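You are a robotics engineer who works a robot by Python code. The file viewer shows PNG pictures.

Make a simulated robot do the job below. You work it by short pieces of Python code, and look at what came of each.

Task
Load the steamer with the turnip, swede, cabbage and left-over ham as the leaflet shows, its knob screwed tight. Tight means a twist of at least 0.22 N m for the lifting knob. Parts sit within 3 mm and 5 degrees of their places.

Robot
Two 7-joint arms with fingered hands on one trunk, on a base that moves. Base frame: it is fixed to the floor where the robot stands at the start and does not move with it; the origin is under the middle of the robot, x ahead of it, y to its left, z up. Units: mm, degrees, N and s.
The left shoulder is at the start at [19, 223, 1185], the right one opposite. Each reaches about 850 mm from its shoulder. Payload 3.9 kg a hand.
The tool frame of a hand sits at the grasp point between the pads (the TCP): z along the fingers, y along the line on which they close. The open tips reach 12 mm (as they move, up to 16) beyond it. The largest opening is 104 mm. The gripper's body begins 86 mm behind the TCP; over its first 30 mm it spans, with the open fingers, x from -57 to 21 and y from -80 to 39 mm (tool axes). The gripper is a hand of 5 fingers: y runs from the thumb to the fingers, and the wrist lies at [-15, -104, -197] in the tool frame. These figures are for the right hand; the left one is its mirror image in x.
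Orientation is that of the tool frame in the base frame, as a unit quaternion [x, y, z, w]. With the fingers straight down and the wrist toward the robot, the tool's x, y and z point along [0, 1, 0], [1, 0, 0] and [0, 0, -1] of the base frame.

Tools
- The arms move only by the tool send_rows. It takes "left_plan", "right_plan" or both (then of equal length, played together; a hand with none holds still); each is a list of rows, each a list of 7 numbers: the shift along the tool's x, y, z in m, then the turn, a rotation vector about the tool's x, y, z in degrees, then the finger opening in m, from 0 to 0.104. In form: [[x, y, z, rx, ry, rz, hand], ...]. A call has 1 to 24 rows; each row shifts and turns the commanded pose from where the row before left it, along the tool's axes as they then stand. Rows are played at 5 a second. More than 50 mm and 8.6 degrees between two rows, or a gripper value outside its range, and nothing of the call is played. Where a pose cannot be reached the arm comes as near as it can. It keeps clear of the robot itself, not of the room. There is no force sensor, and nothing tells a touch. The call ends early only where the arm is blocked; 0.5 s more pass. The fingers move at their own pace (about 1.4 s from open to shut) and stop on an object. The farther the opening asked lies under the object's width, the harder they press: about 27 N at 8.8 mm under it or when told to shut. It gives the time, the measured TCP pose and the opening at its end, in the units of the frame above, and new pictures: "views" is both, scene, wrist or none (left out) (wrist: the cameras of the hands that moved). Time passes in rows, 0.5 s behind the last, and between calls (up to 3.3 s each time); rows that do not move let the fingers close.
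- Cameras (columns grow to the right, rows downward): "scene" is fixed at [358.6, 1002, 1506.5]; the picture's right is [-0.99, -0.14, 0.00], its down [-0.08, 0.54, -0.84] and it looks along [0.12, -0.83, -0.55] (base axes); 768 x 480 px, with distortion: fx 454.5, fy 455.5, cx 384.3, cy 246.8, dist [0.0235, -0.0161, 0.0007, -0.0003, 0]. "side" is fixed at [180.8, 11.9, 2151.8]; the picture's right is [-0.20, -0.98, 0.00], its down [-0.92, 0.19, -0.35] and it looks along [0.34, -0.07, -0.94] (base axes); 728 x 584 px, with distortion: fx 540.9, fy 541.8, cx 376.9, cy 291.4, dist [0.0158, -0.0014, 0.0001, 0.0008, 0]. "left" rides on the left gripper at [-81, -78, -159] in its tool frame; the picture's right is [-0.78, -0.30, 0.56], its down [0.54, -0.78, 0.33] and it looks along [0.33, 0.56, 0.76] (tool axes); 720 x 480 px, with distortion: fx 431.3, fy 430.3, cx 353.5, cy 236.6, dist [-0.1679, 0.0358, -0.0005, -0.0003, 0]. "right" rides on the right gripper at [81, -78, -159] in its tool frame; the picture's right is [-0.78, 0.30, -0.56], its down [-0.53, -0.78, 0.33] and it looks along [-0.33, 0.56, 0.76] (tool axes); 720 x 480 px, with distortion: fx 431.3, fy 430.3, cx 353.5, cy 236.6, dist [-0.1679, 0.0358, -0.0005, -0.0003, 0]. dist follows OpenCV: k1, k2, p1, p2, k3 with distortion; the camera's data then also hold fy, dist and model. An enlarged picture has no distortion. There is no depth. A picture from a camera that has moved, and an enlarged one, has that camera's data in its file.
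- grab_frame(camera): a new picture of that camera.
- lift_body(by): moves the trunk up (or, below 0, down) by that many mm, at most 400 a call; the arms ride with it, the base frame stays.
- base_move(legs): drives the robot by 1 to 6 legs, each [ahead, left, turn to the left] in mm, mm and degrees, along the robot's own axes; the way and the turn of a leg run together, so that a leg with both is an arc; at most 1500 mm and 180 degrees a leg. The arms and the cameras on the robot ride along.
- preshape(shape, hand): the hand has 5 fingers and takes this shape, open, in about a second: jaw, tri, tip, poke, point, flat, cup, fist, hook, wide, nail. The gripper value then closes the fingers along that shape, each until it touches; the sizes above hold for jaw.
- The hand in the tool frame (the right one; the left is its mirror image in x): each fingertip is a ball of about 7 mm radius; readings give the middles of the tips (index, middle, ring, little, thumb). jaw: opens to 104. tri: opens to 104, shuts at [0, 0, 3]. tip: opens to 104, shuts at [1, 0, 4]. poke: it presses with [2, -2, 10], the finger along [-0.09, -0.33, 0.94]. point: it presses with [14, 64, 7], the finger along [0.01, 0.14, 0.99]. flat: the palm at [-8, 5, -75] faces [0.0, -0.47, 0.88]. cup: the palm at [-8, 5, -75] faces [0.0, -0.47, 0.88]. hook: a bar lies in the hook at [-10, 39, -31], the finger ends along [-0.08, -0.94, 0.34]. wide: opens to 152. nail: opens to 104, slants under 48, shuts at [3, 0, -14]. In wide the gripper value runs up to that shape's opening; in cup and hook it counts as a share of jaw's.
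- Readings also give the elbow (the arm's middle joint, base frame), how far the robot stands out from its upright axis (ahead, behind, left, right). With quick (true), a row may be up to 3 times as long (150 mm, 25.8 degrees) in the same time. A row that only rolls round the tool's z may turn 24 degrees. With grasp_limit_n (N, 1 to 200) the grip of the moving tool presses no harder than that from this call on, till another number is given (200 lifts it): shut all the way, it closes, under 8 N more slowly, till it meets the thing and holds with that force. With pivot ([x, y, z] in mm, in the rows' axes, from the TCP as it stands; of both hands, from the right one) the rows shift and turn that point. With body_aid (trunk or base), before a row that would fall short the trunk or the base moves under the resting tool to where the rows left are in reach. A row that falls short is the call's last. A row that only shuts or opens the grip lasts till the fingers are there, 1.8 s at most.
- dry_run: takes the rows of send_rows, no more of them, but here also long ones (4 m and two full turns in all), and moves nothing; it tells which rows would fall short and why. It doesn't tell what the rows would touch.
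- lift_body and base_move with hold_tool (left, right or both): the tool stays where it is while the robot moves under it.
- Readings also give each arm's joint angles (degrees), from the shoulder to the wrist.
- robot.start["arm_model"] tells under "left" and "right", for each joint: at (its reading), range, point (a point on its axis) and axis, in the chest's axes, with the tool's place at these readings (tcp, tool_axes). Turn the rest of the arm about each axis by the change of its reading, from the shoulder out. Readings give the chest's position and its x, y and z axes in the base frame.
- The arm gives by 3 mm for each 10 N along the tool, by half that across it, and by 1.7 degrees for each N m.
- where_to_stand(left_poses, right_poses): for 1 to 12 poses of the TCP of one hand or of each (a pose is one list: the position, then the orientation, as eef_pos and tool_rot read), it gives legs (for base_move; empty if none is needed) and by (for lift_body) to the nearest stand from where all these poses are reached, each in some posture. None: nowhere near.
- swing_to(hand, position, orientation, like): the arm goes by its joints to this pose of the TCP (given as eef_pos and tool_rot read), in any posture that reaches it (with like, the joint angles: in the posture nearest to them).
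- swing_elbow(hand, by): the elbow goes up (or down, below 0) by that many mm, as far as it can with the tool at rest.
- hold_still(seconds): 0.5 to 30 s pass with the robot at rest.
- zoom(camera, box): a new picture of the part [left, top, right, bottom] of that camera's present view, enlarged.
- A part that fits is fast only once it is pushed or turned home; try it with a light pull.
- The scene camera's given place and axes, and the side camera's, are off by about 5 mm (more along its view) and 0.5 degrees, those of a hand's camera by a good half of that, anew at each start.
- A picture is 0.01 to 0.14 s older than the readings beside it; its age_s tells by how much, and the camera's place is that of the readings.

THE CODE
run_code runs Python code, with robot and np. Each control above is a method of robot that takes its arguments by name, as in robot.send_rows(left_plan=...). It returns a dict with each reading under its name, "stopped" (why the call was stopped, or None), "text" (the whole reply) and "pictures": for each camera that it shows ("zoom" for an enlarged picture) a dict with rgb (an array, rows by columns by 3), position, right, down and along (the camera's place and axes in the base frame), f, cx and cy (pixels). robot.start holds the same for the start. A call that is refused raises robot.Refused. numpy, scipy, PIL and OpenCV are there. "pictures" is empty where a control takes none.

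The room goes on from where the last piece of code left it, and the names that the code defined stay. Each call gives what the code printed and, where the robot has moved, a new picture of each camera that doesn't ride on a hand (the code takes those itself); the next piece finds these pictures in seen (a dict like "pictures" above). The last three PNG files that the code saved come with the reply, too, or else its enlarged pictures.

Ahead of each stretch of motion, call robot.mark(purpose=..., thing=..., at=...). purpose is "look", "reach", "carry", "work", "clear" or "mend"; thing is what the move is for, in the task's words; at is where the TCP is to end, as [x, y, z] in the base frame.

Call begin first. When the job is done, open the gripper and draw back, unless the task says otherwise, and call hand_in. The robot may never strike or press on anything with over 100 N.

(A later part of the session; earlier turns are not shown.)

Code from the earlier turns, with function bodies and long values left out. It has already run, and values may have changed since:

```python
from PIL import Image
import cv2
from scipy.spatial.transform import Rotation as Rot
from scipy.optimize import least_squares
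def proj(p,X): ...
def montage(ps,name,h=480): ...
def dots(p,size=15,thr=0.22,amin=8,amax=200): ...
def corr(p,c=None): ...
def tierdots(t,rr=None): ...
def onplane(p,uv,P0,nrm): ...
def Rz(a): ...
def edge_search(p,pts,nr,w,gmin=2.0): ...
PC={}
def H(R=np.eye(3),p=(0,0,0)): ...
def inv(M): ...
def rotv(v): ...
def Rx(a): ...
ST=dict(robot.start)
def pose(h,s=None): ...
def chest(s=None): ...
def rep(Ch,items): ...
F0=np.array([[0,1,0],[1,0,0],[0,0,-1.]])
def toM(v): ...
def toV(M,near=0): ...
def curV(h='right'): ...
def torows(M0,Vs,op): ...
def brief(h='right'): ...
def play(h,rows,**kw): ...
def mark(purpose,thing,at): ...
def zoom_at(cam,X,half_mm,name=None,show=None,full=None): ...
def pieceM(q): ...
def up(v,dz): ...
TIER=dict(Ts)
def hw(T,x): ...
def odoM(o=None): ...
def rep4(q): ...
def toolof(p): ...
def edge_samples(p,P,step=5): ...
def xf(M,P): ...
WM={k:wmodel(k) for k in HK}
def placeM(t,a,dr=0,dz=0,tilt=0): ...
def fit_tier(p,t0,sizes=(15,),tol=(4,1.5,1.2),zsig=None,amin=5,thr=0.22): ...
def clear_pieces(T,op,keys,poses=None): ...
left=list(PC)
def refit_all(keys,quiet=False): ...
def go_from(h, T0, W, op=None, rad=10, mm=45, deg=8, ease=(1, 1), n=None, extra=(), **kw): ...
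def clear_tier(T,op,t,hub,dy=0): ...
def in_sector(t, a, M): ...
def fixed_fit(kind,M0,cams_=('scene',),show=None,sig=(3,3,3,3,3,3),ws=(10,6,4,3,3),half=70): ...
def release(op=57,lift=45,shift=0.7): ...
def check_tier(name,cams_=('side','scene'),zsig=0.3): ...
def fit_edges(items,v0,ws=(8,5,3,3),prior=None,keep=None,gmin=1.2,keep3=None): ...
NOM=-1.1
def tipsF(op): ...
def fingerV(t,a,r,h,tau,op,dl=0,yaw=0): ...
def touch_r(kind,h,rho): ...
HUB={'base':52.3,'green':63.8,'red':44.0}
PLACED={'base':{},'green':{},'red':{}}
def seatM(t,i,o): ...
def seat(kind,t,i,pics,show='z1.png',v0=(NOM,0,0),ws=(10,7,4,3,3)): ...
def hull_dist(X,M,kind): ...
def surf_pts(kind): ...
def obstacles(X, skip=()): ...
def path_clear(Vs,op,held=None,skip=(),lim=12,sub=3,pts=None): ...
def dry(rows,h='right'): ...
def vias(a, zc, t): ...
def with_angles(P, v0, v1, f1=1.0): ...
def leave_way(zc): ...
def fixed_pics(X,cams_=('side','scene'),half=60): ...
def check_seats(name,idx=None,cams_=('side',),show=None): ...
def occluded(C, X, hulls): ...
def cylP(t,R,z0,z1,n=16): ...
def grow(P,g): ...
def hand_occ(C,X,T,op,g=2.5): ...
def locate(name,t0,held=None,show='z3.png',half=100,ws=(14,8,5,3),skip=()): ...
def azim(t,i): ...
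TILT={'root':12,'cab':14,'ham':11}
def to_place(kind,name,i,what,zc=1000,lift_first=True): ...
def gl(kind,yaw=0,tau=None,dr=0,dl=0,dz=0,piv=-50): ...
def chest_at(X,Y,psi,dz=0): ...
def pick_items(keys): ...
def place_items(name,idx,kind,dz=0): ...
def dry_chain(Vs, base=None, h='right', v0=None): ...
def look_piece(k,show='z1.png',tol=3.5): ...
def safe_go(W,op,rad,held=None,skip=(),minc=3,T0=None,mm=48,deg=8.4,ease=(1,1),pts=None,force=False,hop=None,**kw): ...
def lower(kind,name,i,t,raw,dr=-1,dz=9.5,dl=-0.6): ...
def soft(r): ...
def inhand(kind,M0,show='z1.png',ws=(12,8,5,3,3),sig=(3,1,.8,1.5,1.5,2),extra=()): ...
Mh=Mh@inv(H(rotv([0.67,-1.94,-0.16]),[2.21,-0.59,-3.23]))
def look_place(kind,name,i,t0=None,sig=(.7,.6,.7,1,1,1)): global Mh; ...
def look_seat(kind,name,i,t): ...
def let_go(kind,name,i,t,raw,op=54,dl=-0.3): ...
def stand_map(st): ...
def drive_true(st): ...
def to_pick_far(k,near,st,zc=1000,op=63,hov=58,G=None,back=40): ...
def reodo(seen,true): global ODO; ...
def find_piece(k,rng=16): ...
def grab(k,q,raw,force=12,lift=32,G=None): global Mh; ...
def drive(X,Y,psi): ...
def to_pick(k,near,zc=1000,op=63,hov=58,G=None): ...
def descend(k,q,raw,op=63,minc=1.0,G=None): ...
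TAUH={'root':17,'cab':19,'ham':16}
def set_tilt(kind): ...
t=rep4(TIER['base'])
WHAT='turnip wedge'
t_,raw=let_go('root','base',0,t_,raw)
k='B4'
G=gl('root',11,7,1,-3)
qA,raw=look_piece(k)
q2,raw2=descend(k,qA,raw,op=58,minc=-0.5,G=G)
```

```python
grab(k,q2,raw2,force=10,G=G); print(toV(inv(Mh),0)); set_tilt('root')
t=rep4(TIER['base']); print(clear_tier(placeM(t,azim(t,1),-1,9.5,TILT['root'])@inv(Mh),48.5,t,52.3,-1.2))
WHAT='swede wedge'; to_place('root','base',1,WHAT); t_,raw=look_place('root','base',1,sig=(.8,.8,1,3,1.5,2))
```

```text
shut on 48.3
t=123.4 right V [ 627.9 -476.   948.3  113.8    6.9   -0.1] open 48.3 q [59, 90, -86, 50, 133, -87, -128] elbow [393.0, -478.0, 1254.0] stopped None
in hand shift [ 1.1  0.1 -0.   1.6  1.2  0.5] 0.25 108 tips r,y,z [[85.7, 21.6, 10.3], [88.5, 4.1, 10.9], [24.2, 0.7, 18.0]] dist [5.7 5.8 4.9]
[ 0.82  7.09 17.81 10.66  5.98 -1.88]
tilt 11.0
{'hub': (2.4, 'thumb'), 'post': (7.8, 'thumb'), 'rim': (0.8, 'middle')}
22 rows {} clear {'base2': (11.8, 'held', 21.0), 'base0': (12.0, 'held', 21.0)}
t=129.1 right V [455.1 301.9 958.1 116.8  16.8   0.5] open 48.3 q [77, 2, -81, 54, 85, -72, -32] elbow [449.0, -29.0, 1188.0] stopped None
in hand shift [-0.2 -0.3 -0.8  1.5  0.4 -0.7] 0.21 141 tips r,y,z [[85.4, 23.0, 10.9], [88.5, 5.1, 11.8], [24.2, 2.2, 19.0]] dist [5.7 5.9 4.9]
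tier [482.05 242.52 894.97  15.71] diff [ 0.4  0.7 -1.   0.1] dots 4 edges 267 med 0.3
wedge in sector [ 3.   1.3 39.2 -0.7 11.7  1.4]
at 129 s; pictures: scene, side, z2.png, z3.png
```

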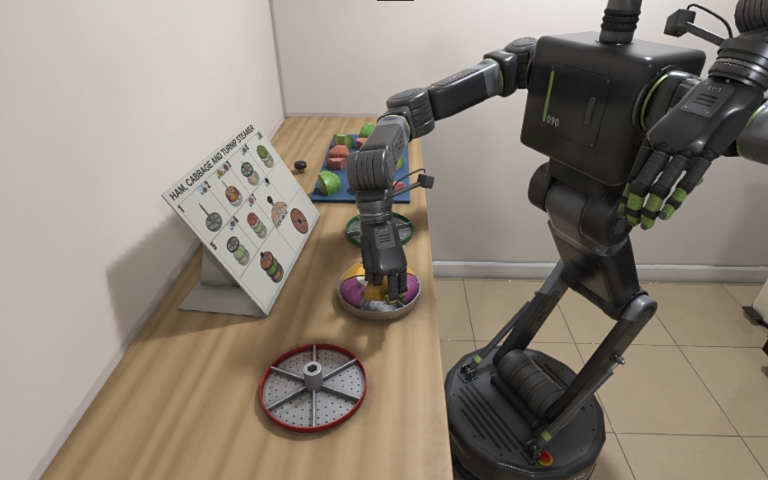

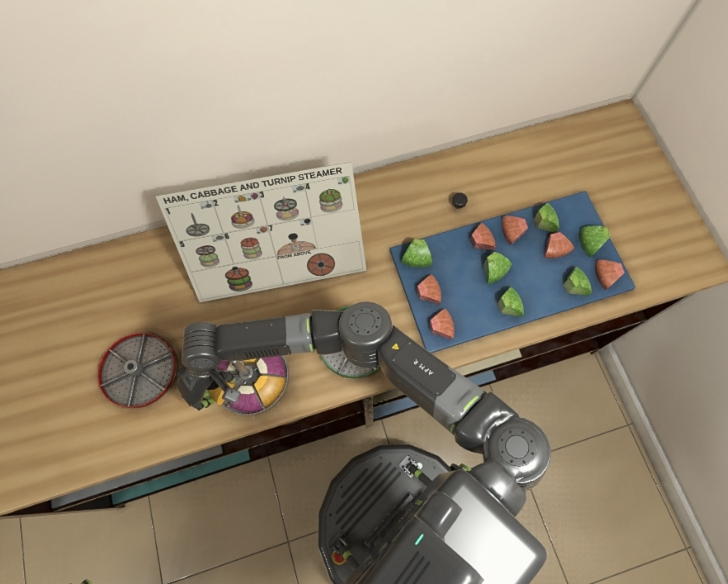

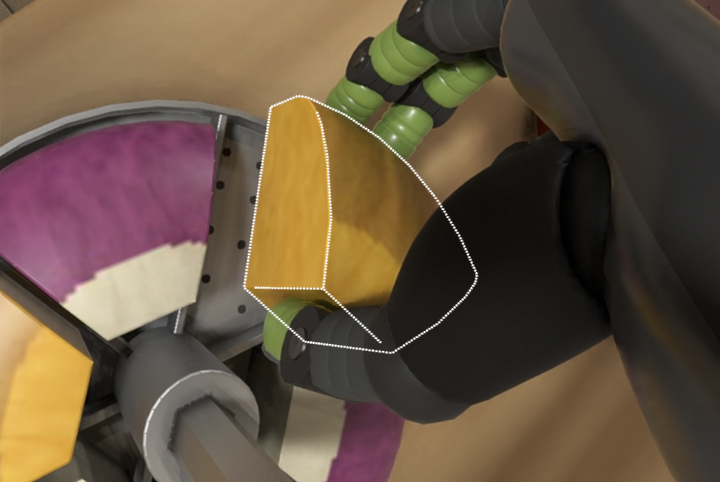

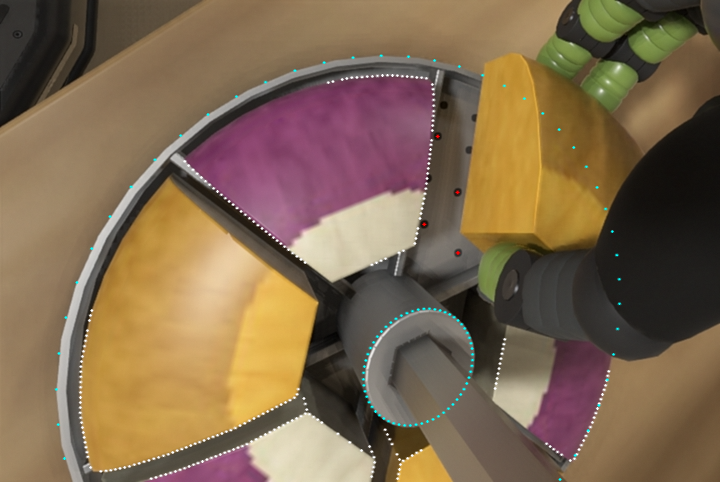

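```python
set_tilt('root'); t_,raw=lower('root','base',1,t_,raw,dl=-0.3); t_,raw=let_go('root','base',1,t_,raw); check_seats('base',[1],('scene','side'),'z3.png')
```

```text
tilt 11.2
{'hub': (2.6, 'thumb'), 'post': (6.7, 'wrist'), 'rim': (1.7, 'index')}
t=130.0 right V [456.2 299.6 928.  117.5  16.5  -1.3] open 48.1 q [74, 3, -82, 54, 83, -68, -34] elbow [451.0, -36.0, 1173.0] stopped None
in hand shift [ 0.3 -0.4 -0.2  0.1  0.   0.5] 0.32 103 tips r,y,z [[85.4, 23.2, 11.1], [88.3, 5.2, 12.1], [24.4, 2.1, 18.8]] dist [5.7 5.7 4.7]
tier [483.17 242.94 897.5   15.64] diff [ 1.1  0.4  2.5 -0.1] dots 0 edges 154 med 0.29
wedge in sector [ 0.7  0.2  9.7  0.7 11.   0.3]
t=132.5 right V [465.  299.3 938.9 105.5  29.7   0.2] open 54.5 q [78, -8, -85, 37, 80, -78, -25] elbow [410.0, 14.0, 1196.0] stopped None
tier [481.42 242.81 895.64  15.62] diff [-1.7 -0.1 -1.9 -0. ] dots 0 edges 296 med 0.25
seated off [-2.   1.3  2.2] 0.63 53 tips [[85.7, 9.8, 21.1], [85.0, -7.9, 20.3], [25.2, -0.1, 57.1]]
base 1 off [-0.7  2.6  4.3] = 2.7 0.92 65
at 133 s; pictures: scene, side, z2.png, z1.png, z3.png
```

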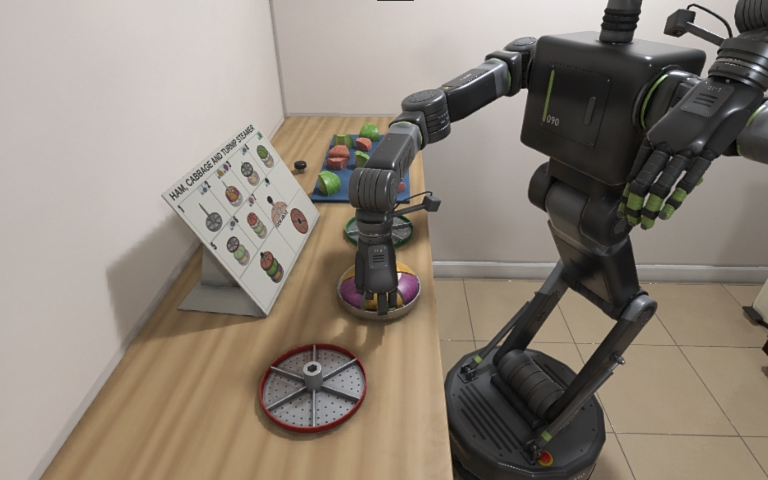

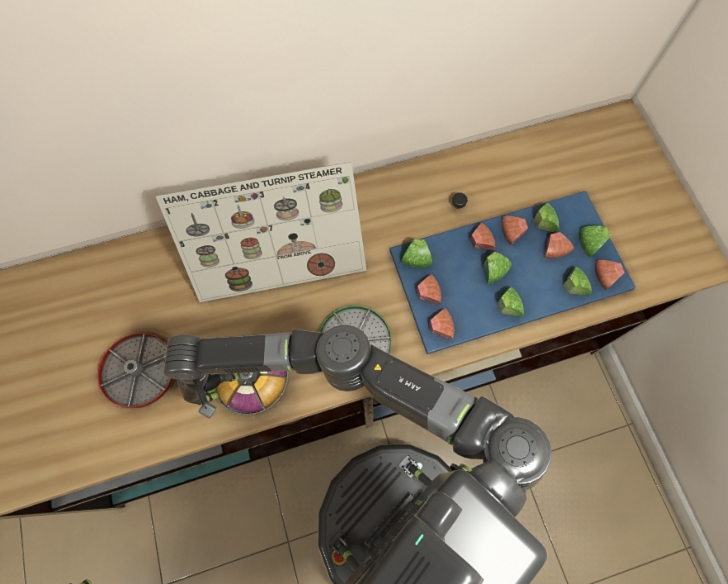

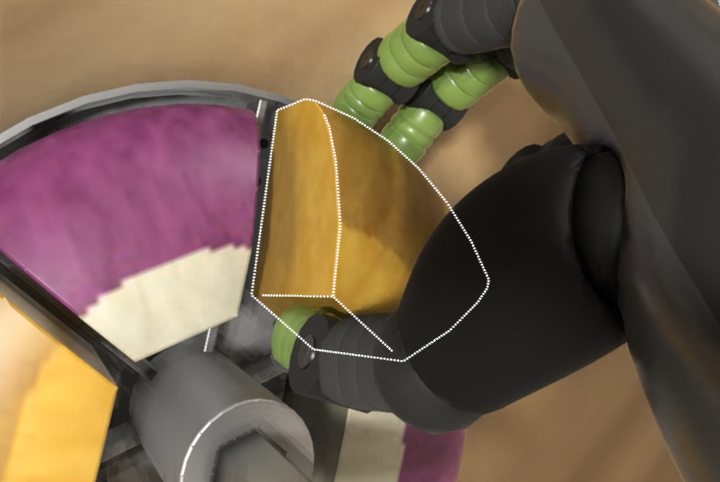

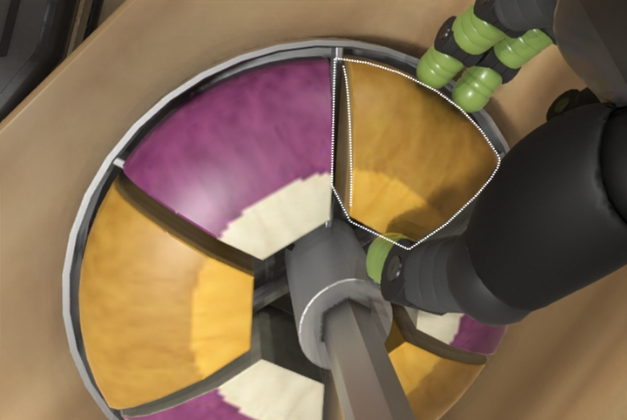

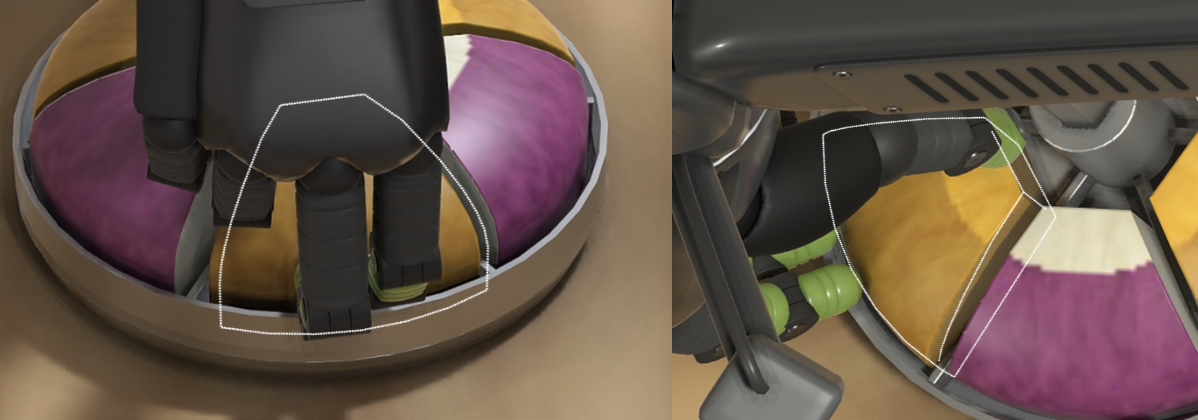

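```python
def seat2(name,t,i,pics,show='z1.png',ws=(8,5,3,3),Ttool=None,above=(),gmin=1.0):
    kind,o=PLACED[name][i]; v=np.array(o,float)
    hulls=[grow(xf(seatM(t,j,oo),WM[kd]),1.0) for j,(kd,oo) in PLACED[name].items() if j!=i]+[grow(cylP(t,15,t[2],t[2]+HUB[name]),1.5),grow(cylP(t,8.1,t[2],1078),1.5)]+list(above)
    fn=lambda v:xf(seatM(t,i,v),WM[kind])
    for w in ws:
        obs=[]
        for p in pics:
            P=fn(v); S=edge_samples(p,P); a=S[:,0].astype(int); b=S[:,1].astype(int); tt=S[:,2:3]; nr=S[:,3:]; X=P[a]*(1-tt)+P[b]*tt; C=p['position']
            e,ok=edge_search(p,proj(p,X),nr,w,gmin); ok&=(X[:,2]>t[2]+14)&~occluded(C,X,hulls)
            if Ttool is not None: ok&=~hand_occ(C,X,Ttool,ST['right_opening'])
            obs.append((p,fn,a[ok],b[ok],tt[ok],nr[ok],e[ok]))
        def rs(v):
            P=fn(v); return np.concatenate([(v-o)*.05]+[((proj(p,P[a]*(1-tt)+P[b]*tt)-e)*nr).sum(1) for p,_,a,b,tt,nr,e in obs if len(a)])
        s=least_squares(rs,v,loss='cauchy',f_scale=max(.8,w/4),max_nfev=30); v=s.x
    if show:
        ims=[]
        for p,_,a,b,tt,nr,e in obs:
            im=p['rgb'].copy(); P=fn(v)
            if len(a):
                for x in proj(p,P[a]*(1-tt)+P[b]*tt): cv2.circle(im,(int(x[0]*16),int(x[1]*16)),12,(0,255,255),-1,cv2.LINE_AA,4)
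            ims.append(cv2.resize(im,None,fx=480/im.shape[0],fy=480/im.shape[0]))
        montage(ims,show)
    return v,round(float(np.median(np.abs(s.fun))),2),len(s.fun)-3
t2,raw2=locate('base',t_,None,'z3.png',skip=(1,))
pz=corr(zoom_at('right',hw(seatM(t2,1,[0,0,0]),[0,0,25]),48))
for o in ([-3,1.3,2],[-1,0,0]):
    PLACED['base'][1]=('root',np.array(o,float)); v,med,nn=seat2('base',t2,1,[pz],'z1.png',Ttool=toolof(raw2)); print((v-[NOM,0,0]).round(2),med,nn)
PLACED['base'][1]=('root',v)
```

```text
tier [481.44 242.78 895.64  15.61] diff [ 0. -0. -0. -0.] dots 0 edges 300 med 0.23
[-1.23  1.54  1.86] 1.07 90
[-1.14  1.36 -0.51] 0.23 118
at 133 s; pictures: z3.png, z1.png
```

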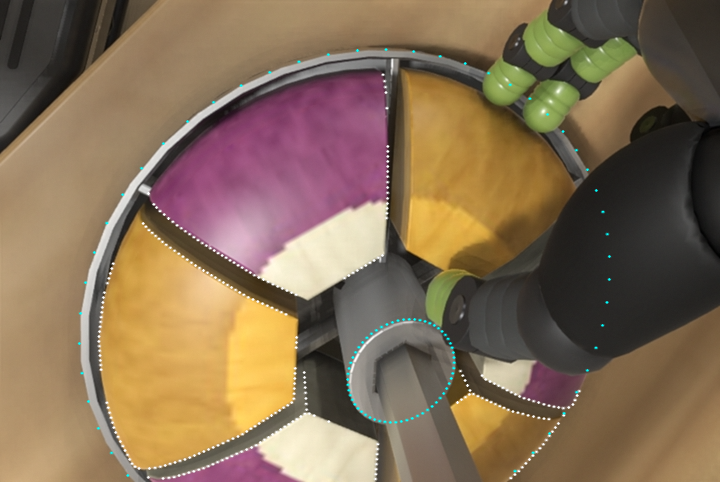

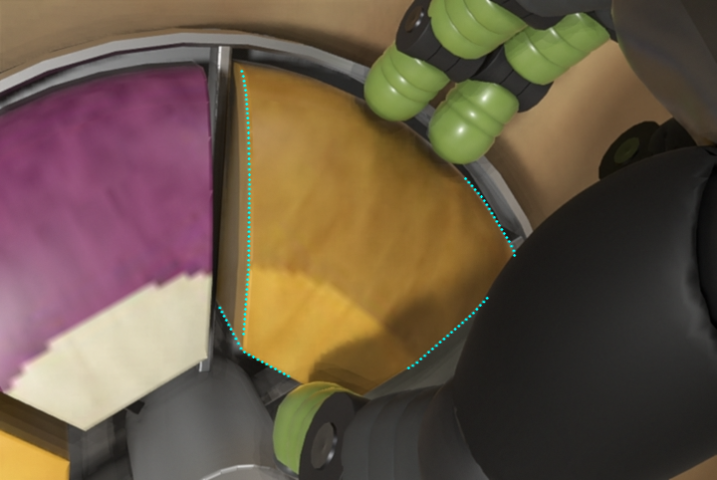

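```python
def hubG(name,th,tau=3,depth=9.0):
    # tool pose relative to the tier's floor centre (axes as the base frame)
    R=Rz(th)@F0@Rx(tau); return H(R,np.array([0,0,HUB[name]-depth])-R@np.array([0,1.0,3.6]))
Ch=chest(); tg=rep4(TIER['green']); tb=rep4(TIER['base'])
for th in (30,50,70,90):
    it=[('pick',H(np.eye(3),tg[:3])@hubG('green',th)),('top',H(np.eye(3),[tb[0],tb[1],1092])@hubG('green',th-9)),('down',H(np.eye(3),[tb[0],tb[1],951.3])@hubG('green',th-9))]
    print(th); rep(Ch,it)
```

```text
30
pick ([14, 38, -20, 127, 24, -93, 40], [371.0, -334.0, 1015.0])
top ([105, 16, -92, 91, 70, -90, 89], [485.0, -97.0, 1342.0])
down ([81, 16, -88, 93, 48, -90, 90], [491.0, -95.0, 1215.0])
50
pick ([15, 47, -21, 125, 40, -80, 25], [389.0, -368.0, 1049.0])
top ([97, 21, -83, 94, 66, -86, 67], [501.0, -120.0, 1304.0])
down ([75, 21, -79, 96, 45, -83, 67], [494.0, -124.0, 1183.0])
70
pick ([18, 52, -22, 120, 56, -72, 3], [402.0, -381.0, 1073.0])
top ([90, 24, -74, 94, 68, -81, 43], [507.0, -134.0, 1270.0])
down ([69, 23, -71, 95, 49, -75, 42], [493.0, -144.0, 1159.0])
90
pick ([24, 56, -28, 113, 73, -69, -20], [420.0, -381.0, 1096.0])
top ([85, 24, -67, 90, 75, -79, 17], [508.0, -137.0, 1246.0])
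down ([66, 24, -65, 91, 60, -71, 14], [489.0, -150.0, 1145.0])
at 133 s; pictures: none, as the robot has not moved
```

```python
g=toV(H(np.eye(3),tg[:3])@hubG('green',70),70); mark('reach','green tier',g)
W0,P=leave_way(1000); P=P+[np.r_[g[:2],1010]]; W=W0+with_angles(P,W0[-1],g)[1:]+[up(g,42)]
safe_go(W,46,[5,25]+[50]*(len(P)-2)+[25],minc=1.5,ease=(1,2),hop=54)
def survey(name,cams_=('side','scene'),show='z2.png',upd_=True,above=()):
    t=TIER[name]; ps=[corr(zoom_at(c,t[:3]+[0,0,20],98)) for c in cams_]; ims=[p['rgb'].copy() for p in ps]; Tt=odoM()@pose('right')
    for i in sorted(PLACED[name]):
        kind,o=PLACED[name][i]; v,med,nn=seat2(name,t,i,ps,None,ws=(5,3,3),Ttool=Tt,above=above)
        if upd_ and nn>50 and med<.6: PLACED[name][i]=(kind,v)
        d=np.linalg.norm(xf(seatM(t,i,v),WM[kind])-xf(seatM(t,i,[NOM,0,0]),WM[kind]),axis=1).max()
        print(name,i,'off',(v-[NOM,0,0]).round(1),'middle',np.hypot(v[0]-NOM,v[1]).round(1),'worst corner',d.round(1),med,nn)
        for p,im in zip(ps,ims):
            Pw=xf(seatM(t,i,v),WM[kind]); S=edge_samples(p,Pw,4); a=S[:,0].astype(int); b=S[:,1].astype(int); tt=S[:,2:3]; X=Pw[a]*(1-tt)+Pw[b]*tt
            for x in proj(p,X[X[:,2]>t[2]+14]): cv2.circle(im,(int(x[0]*16),int(x[1]*16)),8,(0,255,255),-1,cv2.LINE_AA,4)
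    if show: montage([cv2.resize(i,None,fx=560/i.shape[0],fy=560/i.shape[0]) for i in ims],show)
survey('base')
raw=zoom_at('right',tg[:3],100,None,'z1.png'); tg2,nd,er=fit_tier(corr(raw),tg,sizes=(17,)); print(tg2,tg2-tg,nd,er)
zoom_at('side',TIER['base'][:3]+[0,0,60],100,'D_full1','z3.png');
```

```text
12 rows {} clear {}
t=136.1 right V [520.3 -10.9 986.4  70.3   3.2  -0.3] open 44.5 q [67, 71, -78, 122, 67, -53, 20] elbow [461.0, -403.0, 1219.0] stopped None
base 0 off [ 1.1 -1.4 -1. ] middle 1.8 worst corner 2.5 0.17 172
base 1 off [-1.1  1.4 -0.5] middle 1.8 worst corner 2.0 0.2 197
base 2 off [-0.2  1.9  0.4] middle 1.9 worst corner 2.1 0.23 150
base 3 off [0.2 0.7 0.3] middle 0.8 worst corner 0.9 0.21 153
base 4 off [-1.3 -0.6  0. ] middle 1.4 worst corner 1.4 0.26 133
base 5 off [-0.2  1.   0.3] middle 1.1 worst corner 1.2 0.27 202
[520.46  -9.34 884.78  24.57] [ 0.6   1.35 -0.98  0.07] 81 0.2
at 136 s; pictures: scene, side, z2.png, z1.png, z3.png
```

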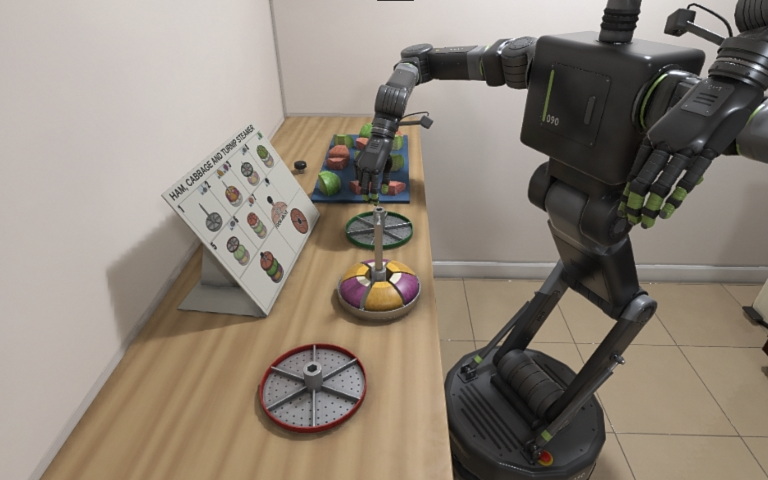

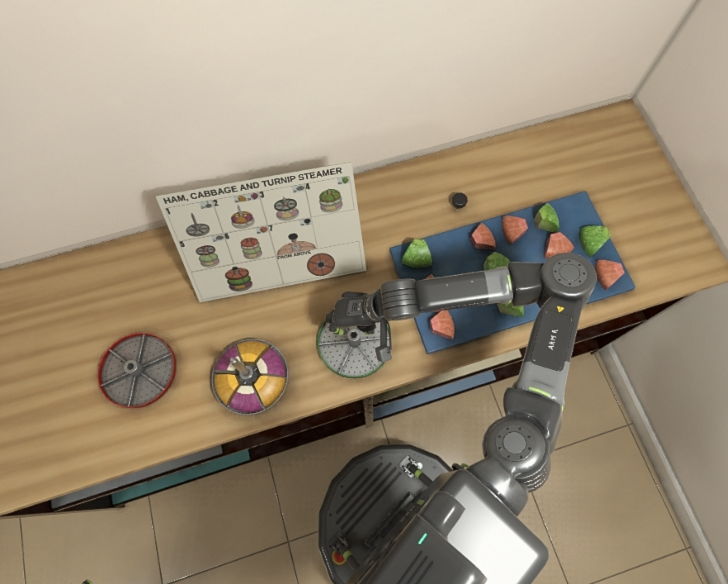

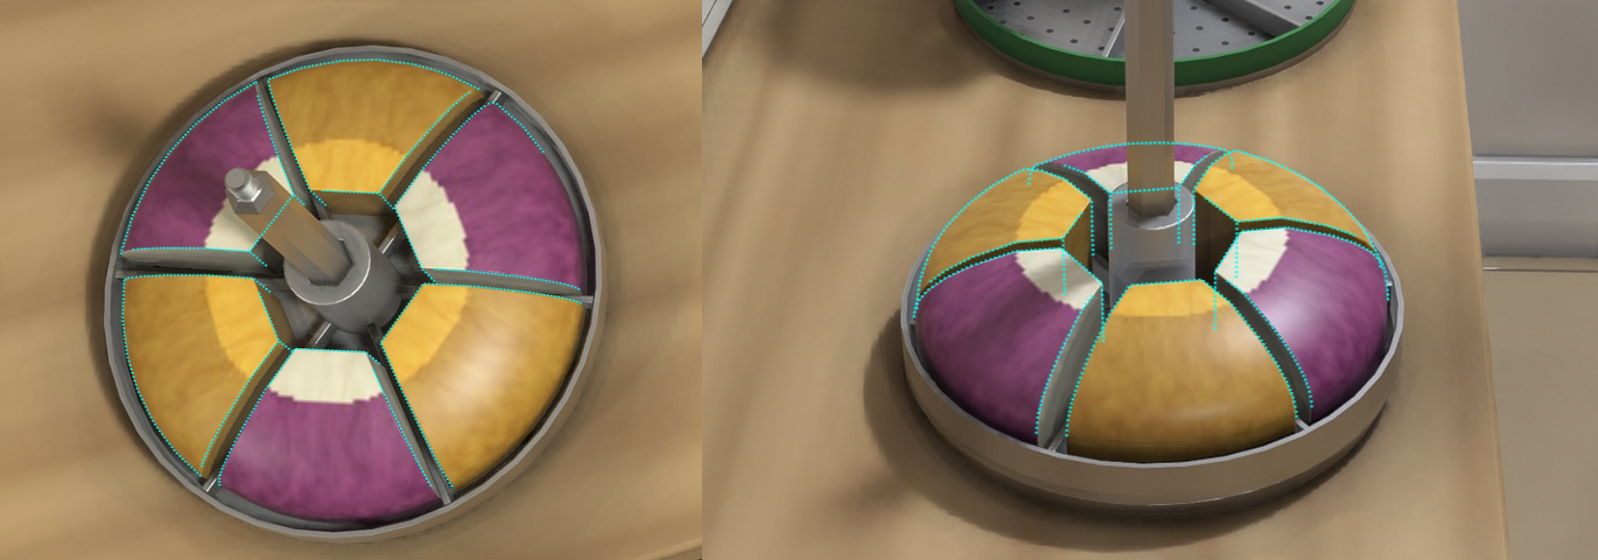

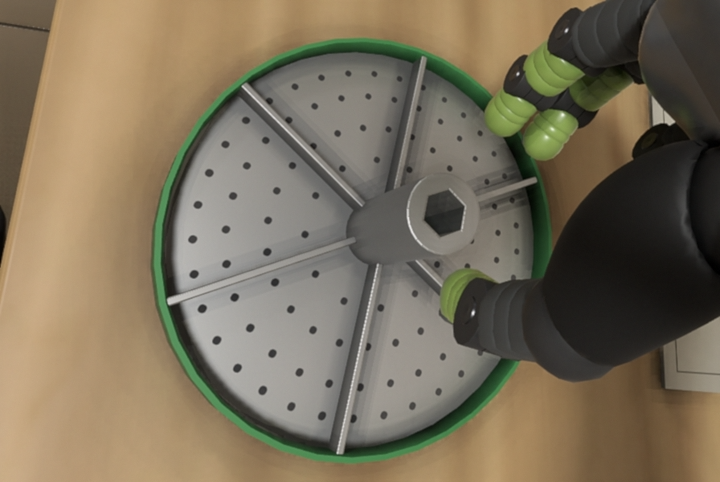

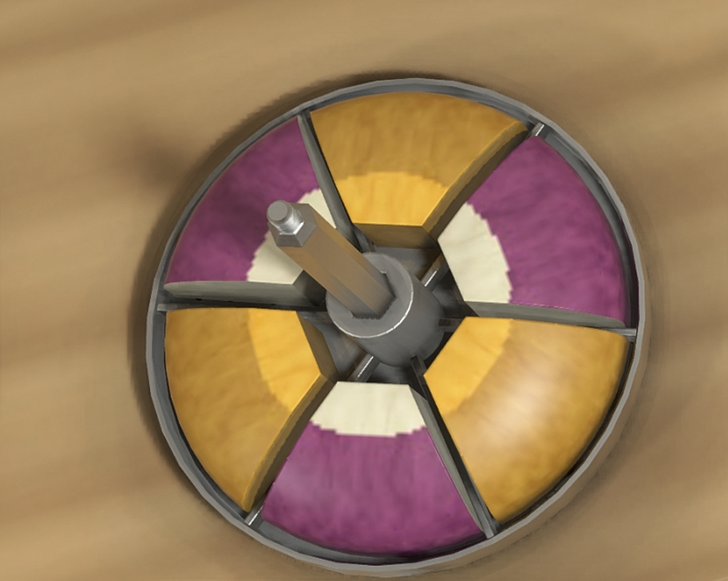

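```python
def circ(t,R,z,n=120): a=np.arange(n)*2*np.pi/n; return np.c_[t[0]+R*np.cos(a),t[1]+R*np.sin(a),np.full(n,z)]
def overlay(p,curves,name=None,col=(0,255,255)):
    im=p['rgb'].copy()
    for X in curves:
        for x in proj(p,X): cv2.circle(im,(int(x[0]*16),int(x[1]*16)),9,col,-1,cv2.LINE_AA,4)
    if name: Image.fromarray(im).save(name)
    return im
tB=TIER['base']
ps=[corr(zoom_at(c,np.r_[tB[:2],1066],22)) for c in ('side','scene')]
montage([overlay(p,[circ(tB,2.8,1077.6,24),circ(tB,4,1064,30),circ(tB,8.1,1057.7,6*5)]) for p in ps],'z3.png')
reodo(tg2,TIER['green']); g=toV(H(np.eye(3),tg2[:3])@hubG('green',70),70); mark('reach','green tier',g)
go_from('right',toolof(raw),[up(g,22),g],op=46,mm=20,ease=(0,2))
raw=zoom_at('right',tg2[:3],100); tg3,nd,er=fit_tier(corr(raw),tg2,sizes=(17,)); T0=toolof(raw); print(tg3,nd,er,'hand off',(toV(T0,70)-toV(H(np.eye(3),tg3[:3])@hubG('green',70),70)).round(1))
zoom_at('right',np.r_[tg3[:2],940],45,None,'z1.png');
```

```text
odo [-1.55  1.2   0.03]
t=137.3 right V [519.8  -9.5 944.3  70.3   2.9  -0.3] open 44.5 q [62, 70, -80, 120, 61, -48, 21] elbow [462.0, -400.0, 1205.0] stopped None
[520.01 -10.44 885.92  24.51] 74 0.38 hand off [ 0.5  0.1 -0.4  0.2 -0.2 -0.1]
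at 137 s; pictures: scene, side, z3.png, z1.png
```

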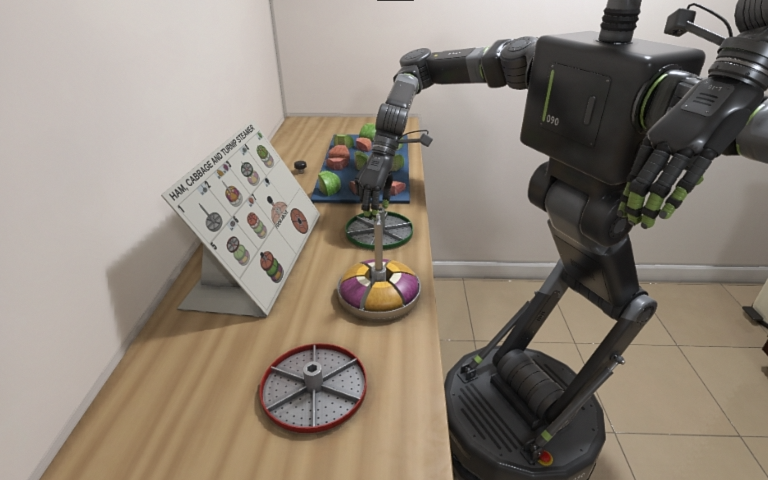

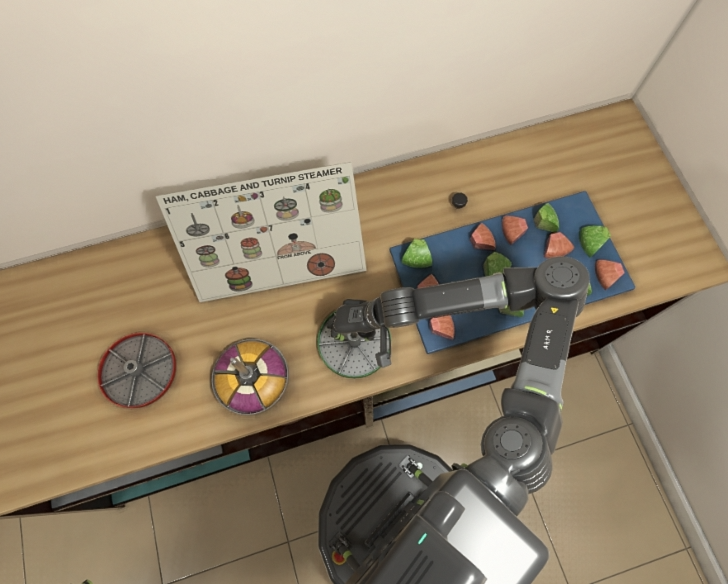

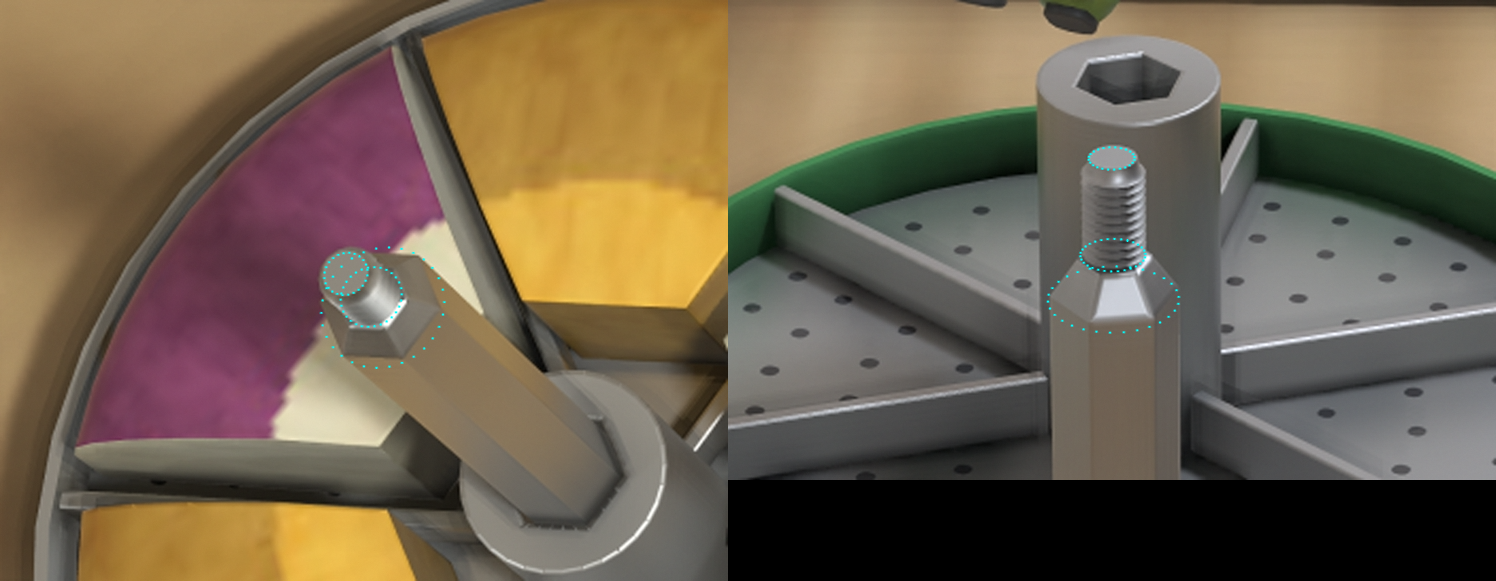

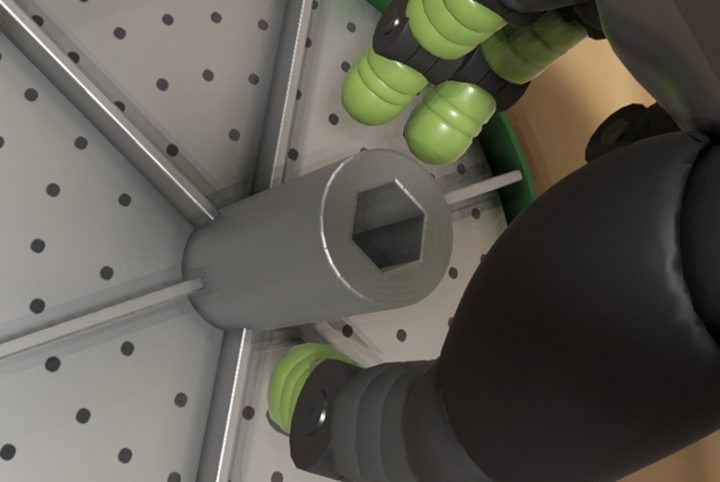

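```python
D0=tierdots([0,0,0,0])
def fit_tier6(ps,M0,size=17,tols=(4,2,1.2),sig=(5,5,5,4,4,4)):
    Mv=lambda v:M0@H(rotv(v[3:]),v[:3]); v=np.zeros(6); DD=[dots(p,size=size,amin=5,amax=500) for p in ps]
    for w in tols:
        ob=[]
        for p,Dd in zip(ps,DD):
            M=Mv(v); X=xf(inv(M),onplane(p,Dd,M[:3,3],M[:3,2])); d=np.linalg.norm(X[:,None]-D0[None],axis=2); ok=d.min(1)<w; ob.append((p,Dd[ok],d.argmin(1)[ok]))
        s=least_squares(lambda v:np.concatenate([v/np.array(sig)*.3]+[(proj(p,xf(Mv(v),D0[j]))-d).ravel() for p,d,j in ob if len(j)]),v,loss='soft_l1',f_scale=.5); v=s.x
    return Mv(v),v.round(2),[len(o[2]) for o in ob],round(float(np.std(s.fun[6:])),2)
def desc(M): return np.r_[M[:3,3],Rot.from_matrix(M[:3,:3]).as_euler('ZYX',degrees=True)].round(2)
def tier_inhand(Mt,show=None):
    raw=zoom_at('right',hw(pose('right')@Mt,[0,0,0]),100,None,show); T=toolof(raw); M,v,n,e=fit_tier6([corr(raw)],T@Mt); print('tier in hand change',v,n,e,'tier pose',desc(M)); return inv(T)@M,raw
Mt=inv(T0)@pieceM(tg3); M6,v,n,e=fit_tier6([corr(raw)],pieceM(tg3)); print('on the table',v,n,e)
play('right',[[0,0,0,0,0,0,0.]],grasp_limit_n=20); print(ST['right_opening'],ST['right_fingertips'])
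c=curV(); mark('carry','green tier',np.r_[tb[:2],1010])
play('right',torows(toM(c),[up(c,4),up(c,13),up(c,28)],0)); brief()
Mt,raw=tier_inhand(Mt,'z1.png'); print(xf(inv(Mt),np.array(ST['right_fingertips'])[[0,1,4]]))
```

```text
on the table [-0.03  0.    0.03  0.02  0.16  0.  ] [74] 0.37
19.0 [[9.2, 14.9, 4.1], [-9.1, 16.1, 4.2], [-24.9, -7.5, -61.5], [-36.5, -7.2, -66.3], [0.0, -19.6, 3.2]]
t=140.4 right V [521.4 -11.  970.9  70.2   2.9  -0.3] open 18.5 q [67, 71, -81, 122, 65, -51, 20] elbow [461.0, -401.0, 1218.0] stopped None
tier in hand change [-1.01 -3.31 -0.21 -0.99  0.99 -1.2 ] [73] 0.38 tier pose [521.4  -13.64 914.51  23.3    0.93  -1.04]
[[  3.29  18.68  53.83]
 [ 17.47   7.05  53.75]
 [-13.72 -12.05  55.71]]
at 140 s; pictures: scene, side, z1.png
```

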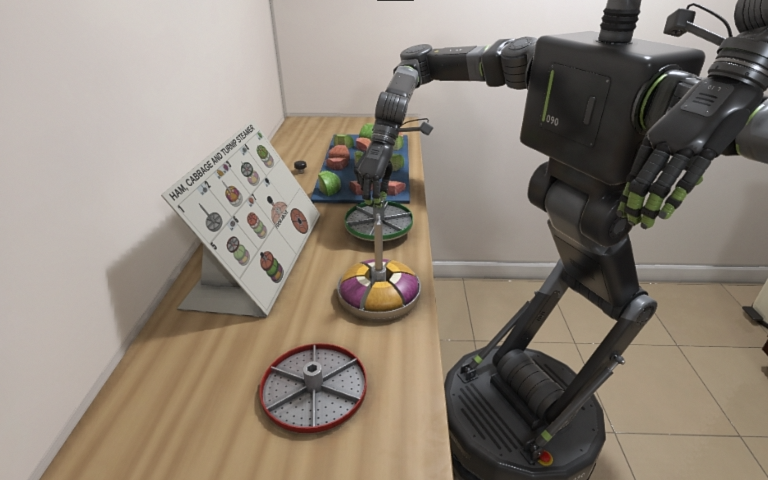

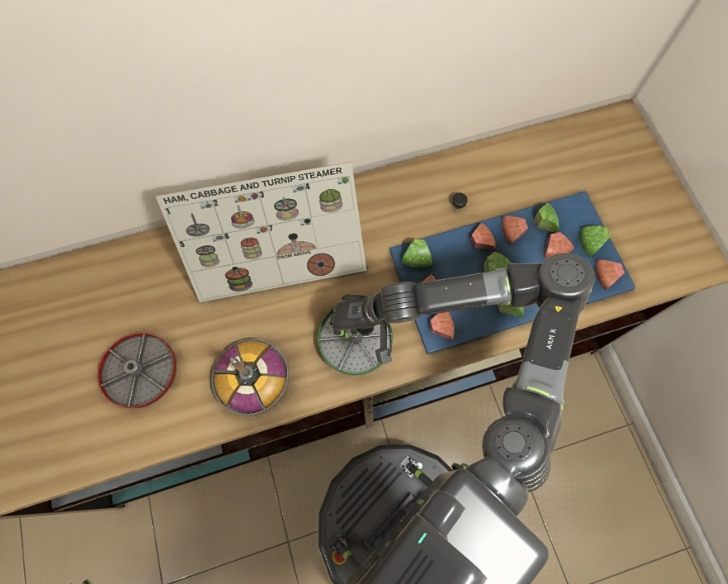

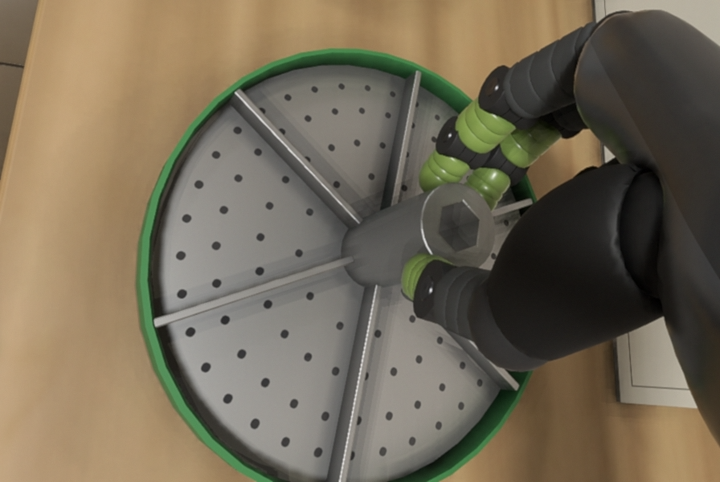

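```python
tb=rep4(TIER['base'])
def tierV(z,t=None,near=60,d=(0,0)):
    t=tb if t is None else t; return toV(H(Rz(t[3]),[t[0]+d[0],t[1]+d[1],z])@inv(Mt),near)
def tier_pts(): return xf(Mt,np.r_[circ([0,0],88,-3,40),circ([0,0],88,12,40),circ([0,0],65,-3,40),circ([0,0],45,-3,30),circ([0,0],28,-3,20),circ([0,0],14,-3,10)])
top=tierV(1092); c=curV(); mark('carry','green tier',tierV(951.3))
w1=up(c,70); w2=np.r_[top[0]+15,top[1]-135,top[2]+12,top[3:]]; w3=up(top,10)
safe_go([w1,w2,w3,top],0,[50,40,8],skip=('green',),pts=tier_pts(),hop=19,mm=40,ease=(1,2))
Mt,raw=tier_inhand(Mt,'z1.png')
def tier_fixed(M0,show='z2.png',cams_=('side','scene')):
    ps=[corr(zoom_at(c,M0[:3,3],100)) for c in cams_]; M,v,n,e=fit_tier6(ps,M0,size=15,tols=(5,2.5,1.2))
    print('fixed cameras: tier off the post',(M[:2,3]-TIER['base'][:2]).round(2),'z',M[2,3].round(1),'yaw,pitch,roll',(desc(M)[3:]-[TIER['base'][3],0,0]).round(2),n,e,'vs hand',v)
    if show: montage([cv2.resize(i,None,fx=480/i.shape[0],fy=480/i.shape[0]) for i in [overlay(p,[xf(M,D0),xf(M,circ([0,0],88,12,60))]) for p in ps]],show)
    return M
Mw=tier_fixed(odoM()@toolof(raw)@Mt)
```

```text
11 rows {} clear {}
t=143.7 right V [ 481.3  244.6 1152.1   62.2    1.4    0.3] open 18.4 q [92, 24, -76, 94, 69, -78, 43] elbow [509.0, -139.0, 1275.0] stopped None
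tier in hand change [-0.12 -0.72  0.02 -0.49  0.73  1.3 ] [68] 0.41 tier pose [ 481.58  242.3  1092.68   16.6     1.05   -0.16]
fixed cameras: tier off the post [ 0.54 -0.21] z 1093.0 yaw,pitch,roll [ 1.    0.98 -0.04] [38, 54] 0.33 vs hand [ 1.33  0.24  0.35  0.12 -0.07  0.01]
at 144 s; pictures: scene, side, z1.png, z2.png
```

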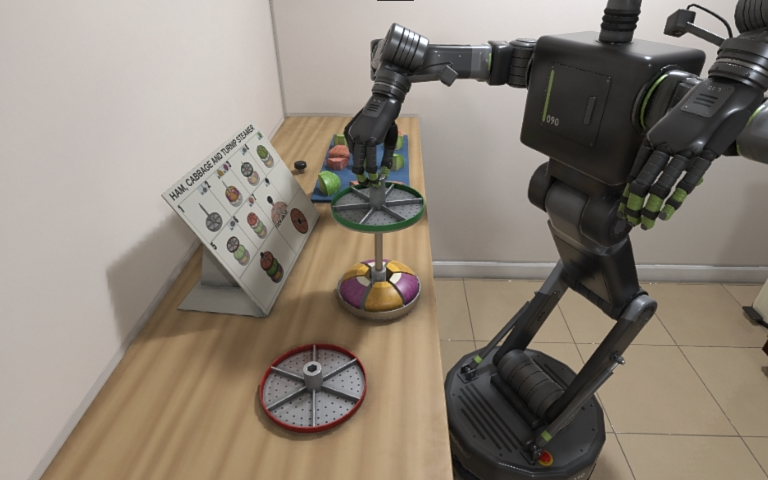

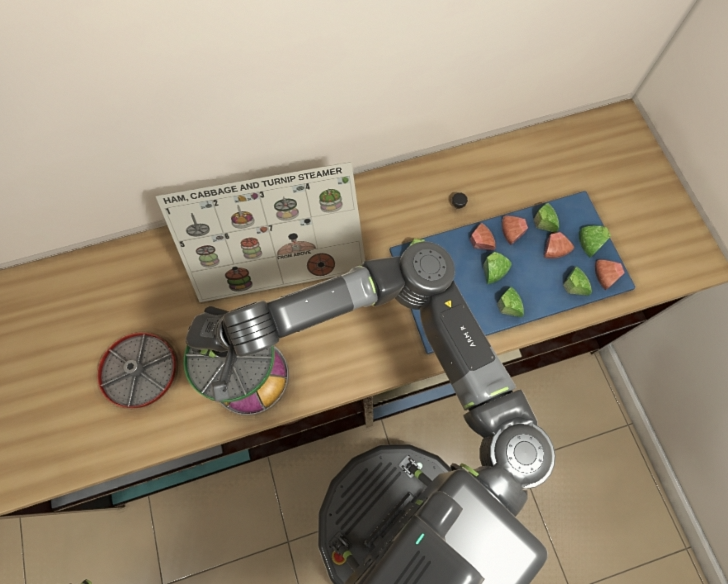

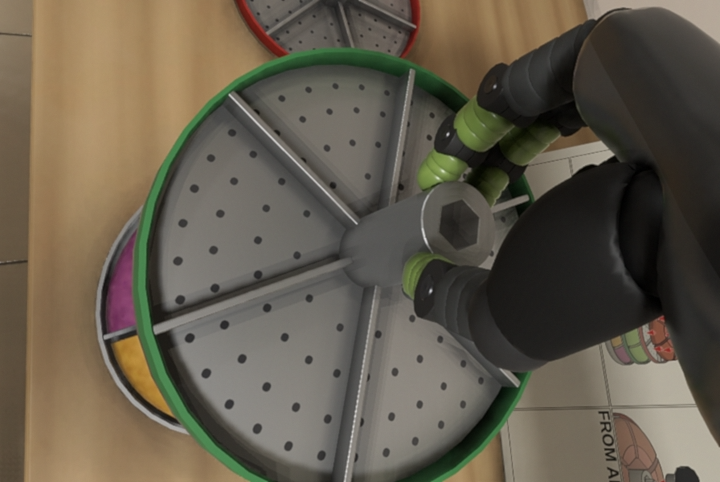

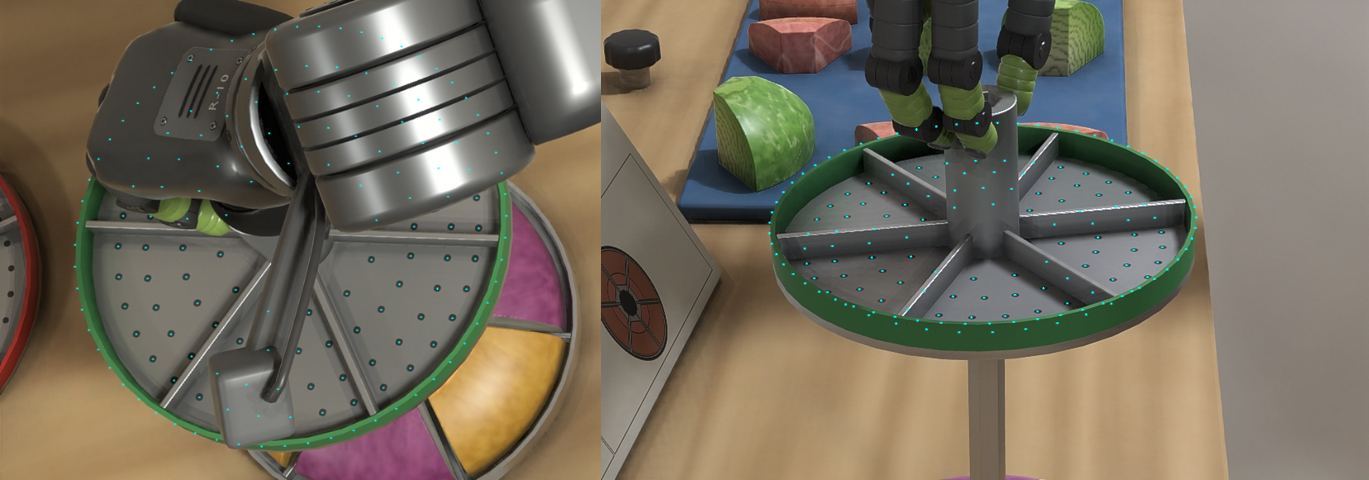

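```python
T0=inv(odoM())@Mw@inv(Mt); tb=rep4(TIER['base'])
Vs=[tierV(z) for z in (1086,1078,1070,1062,1053,1042)]
play('right',torows(T0,Vs,0)); brief()
Mt,raw=tier_inhand(Mt,'z1.png'); Mw=tier_fixed(odoM()@toolof(raw)@Mt); print(xf(inv(Mt),np.array(ST['right_fingertips'])[[0,1,4]]).round(1))
```

```text
t=145.3 right V [ 479.8  244.1 1101.4   61.1    0.8   -0.6] open 18.4 q [87, 25, -79, 97, 62, -75, 47] elbow [510.0, -144.0, 1251.0] stopped None
tier in hand change [-0.16  0.06 -0.02  0.06  0.2   0.02] [67] 0.39 tier pose [ 481.72  241.46 1042.88   15.66    0.36   -0.31]
fixed cameras: tier off the post [ 0.08 -0.64] z 1043.1 yaw,pitch,roll [-0.01  0.15 -0.13] [37, 58] 0.34 vs hand [ 0.87  0.83  0.24  0.18 -0.21 -0.07]
[[  2.2  18.5  54. ]
 [ 17.    6.9  54.1]
 [-13.7 -11.8  56.6]]
at 145 s; pictures: scene, side, z1.png, z2.png
```

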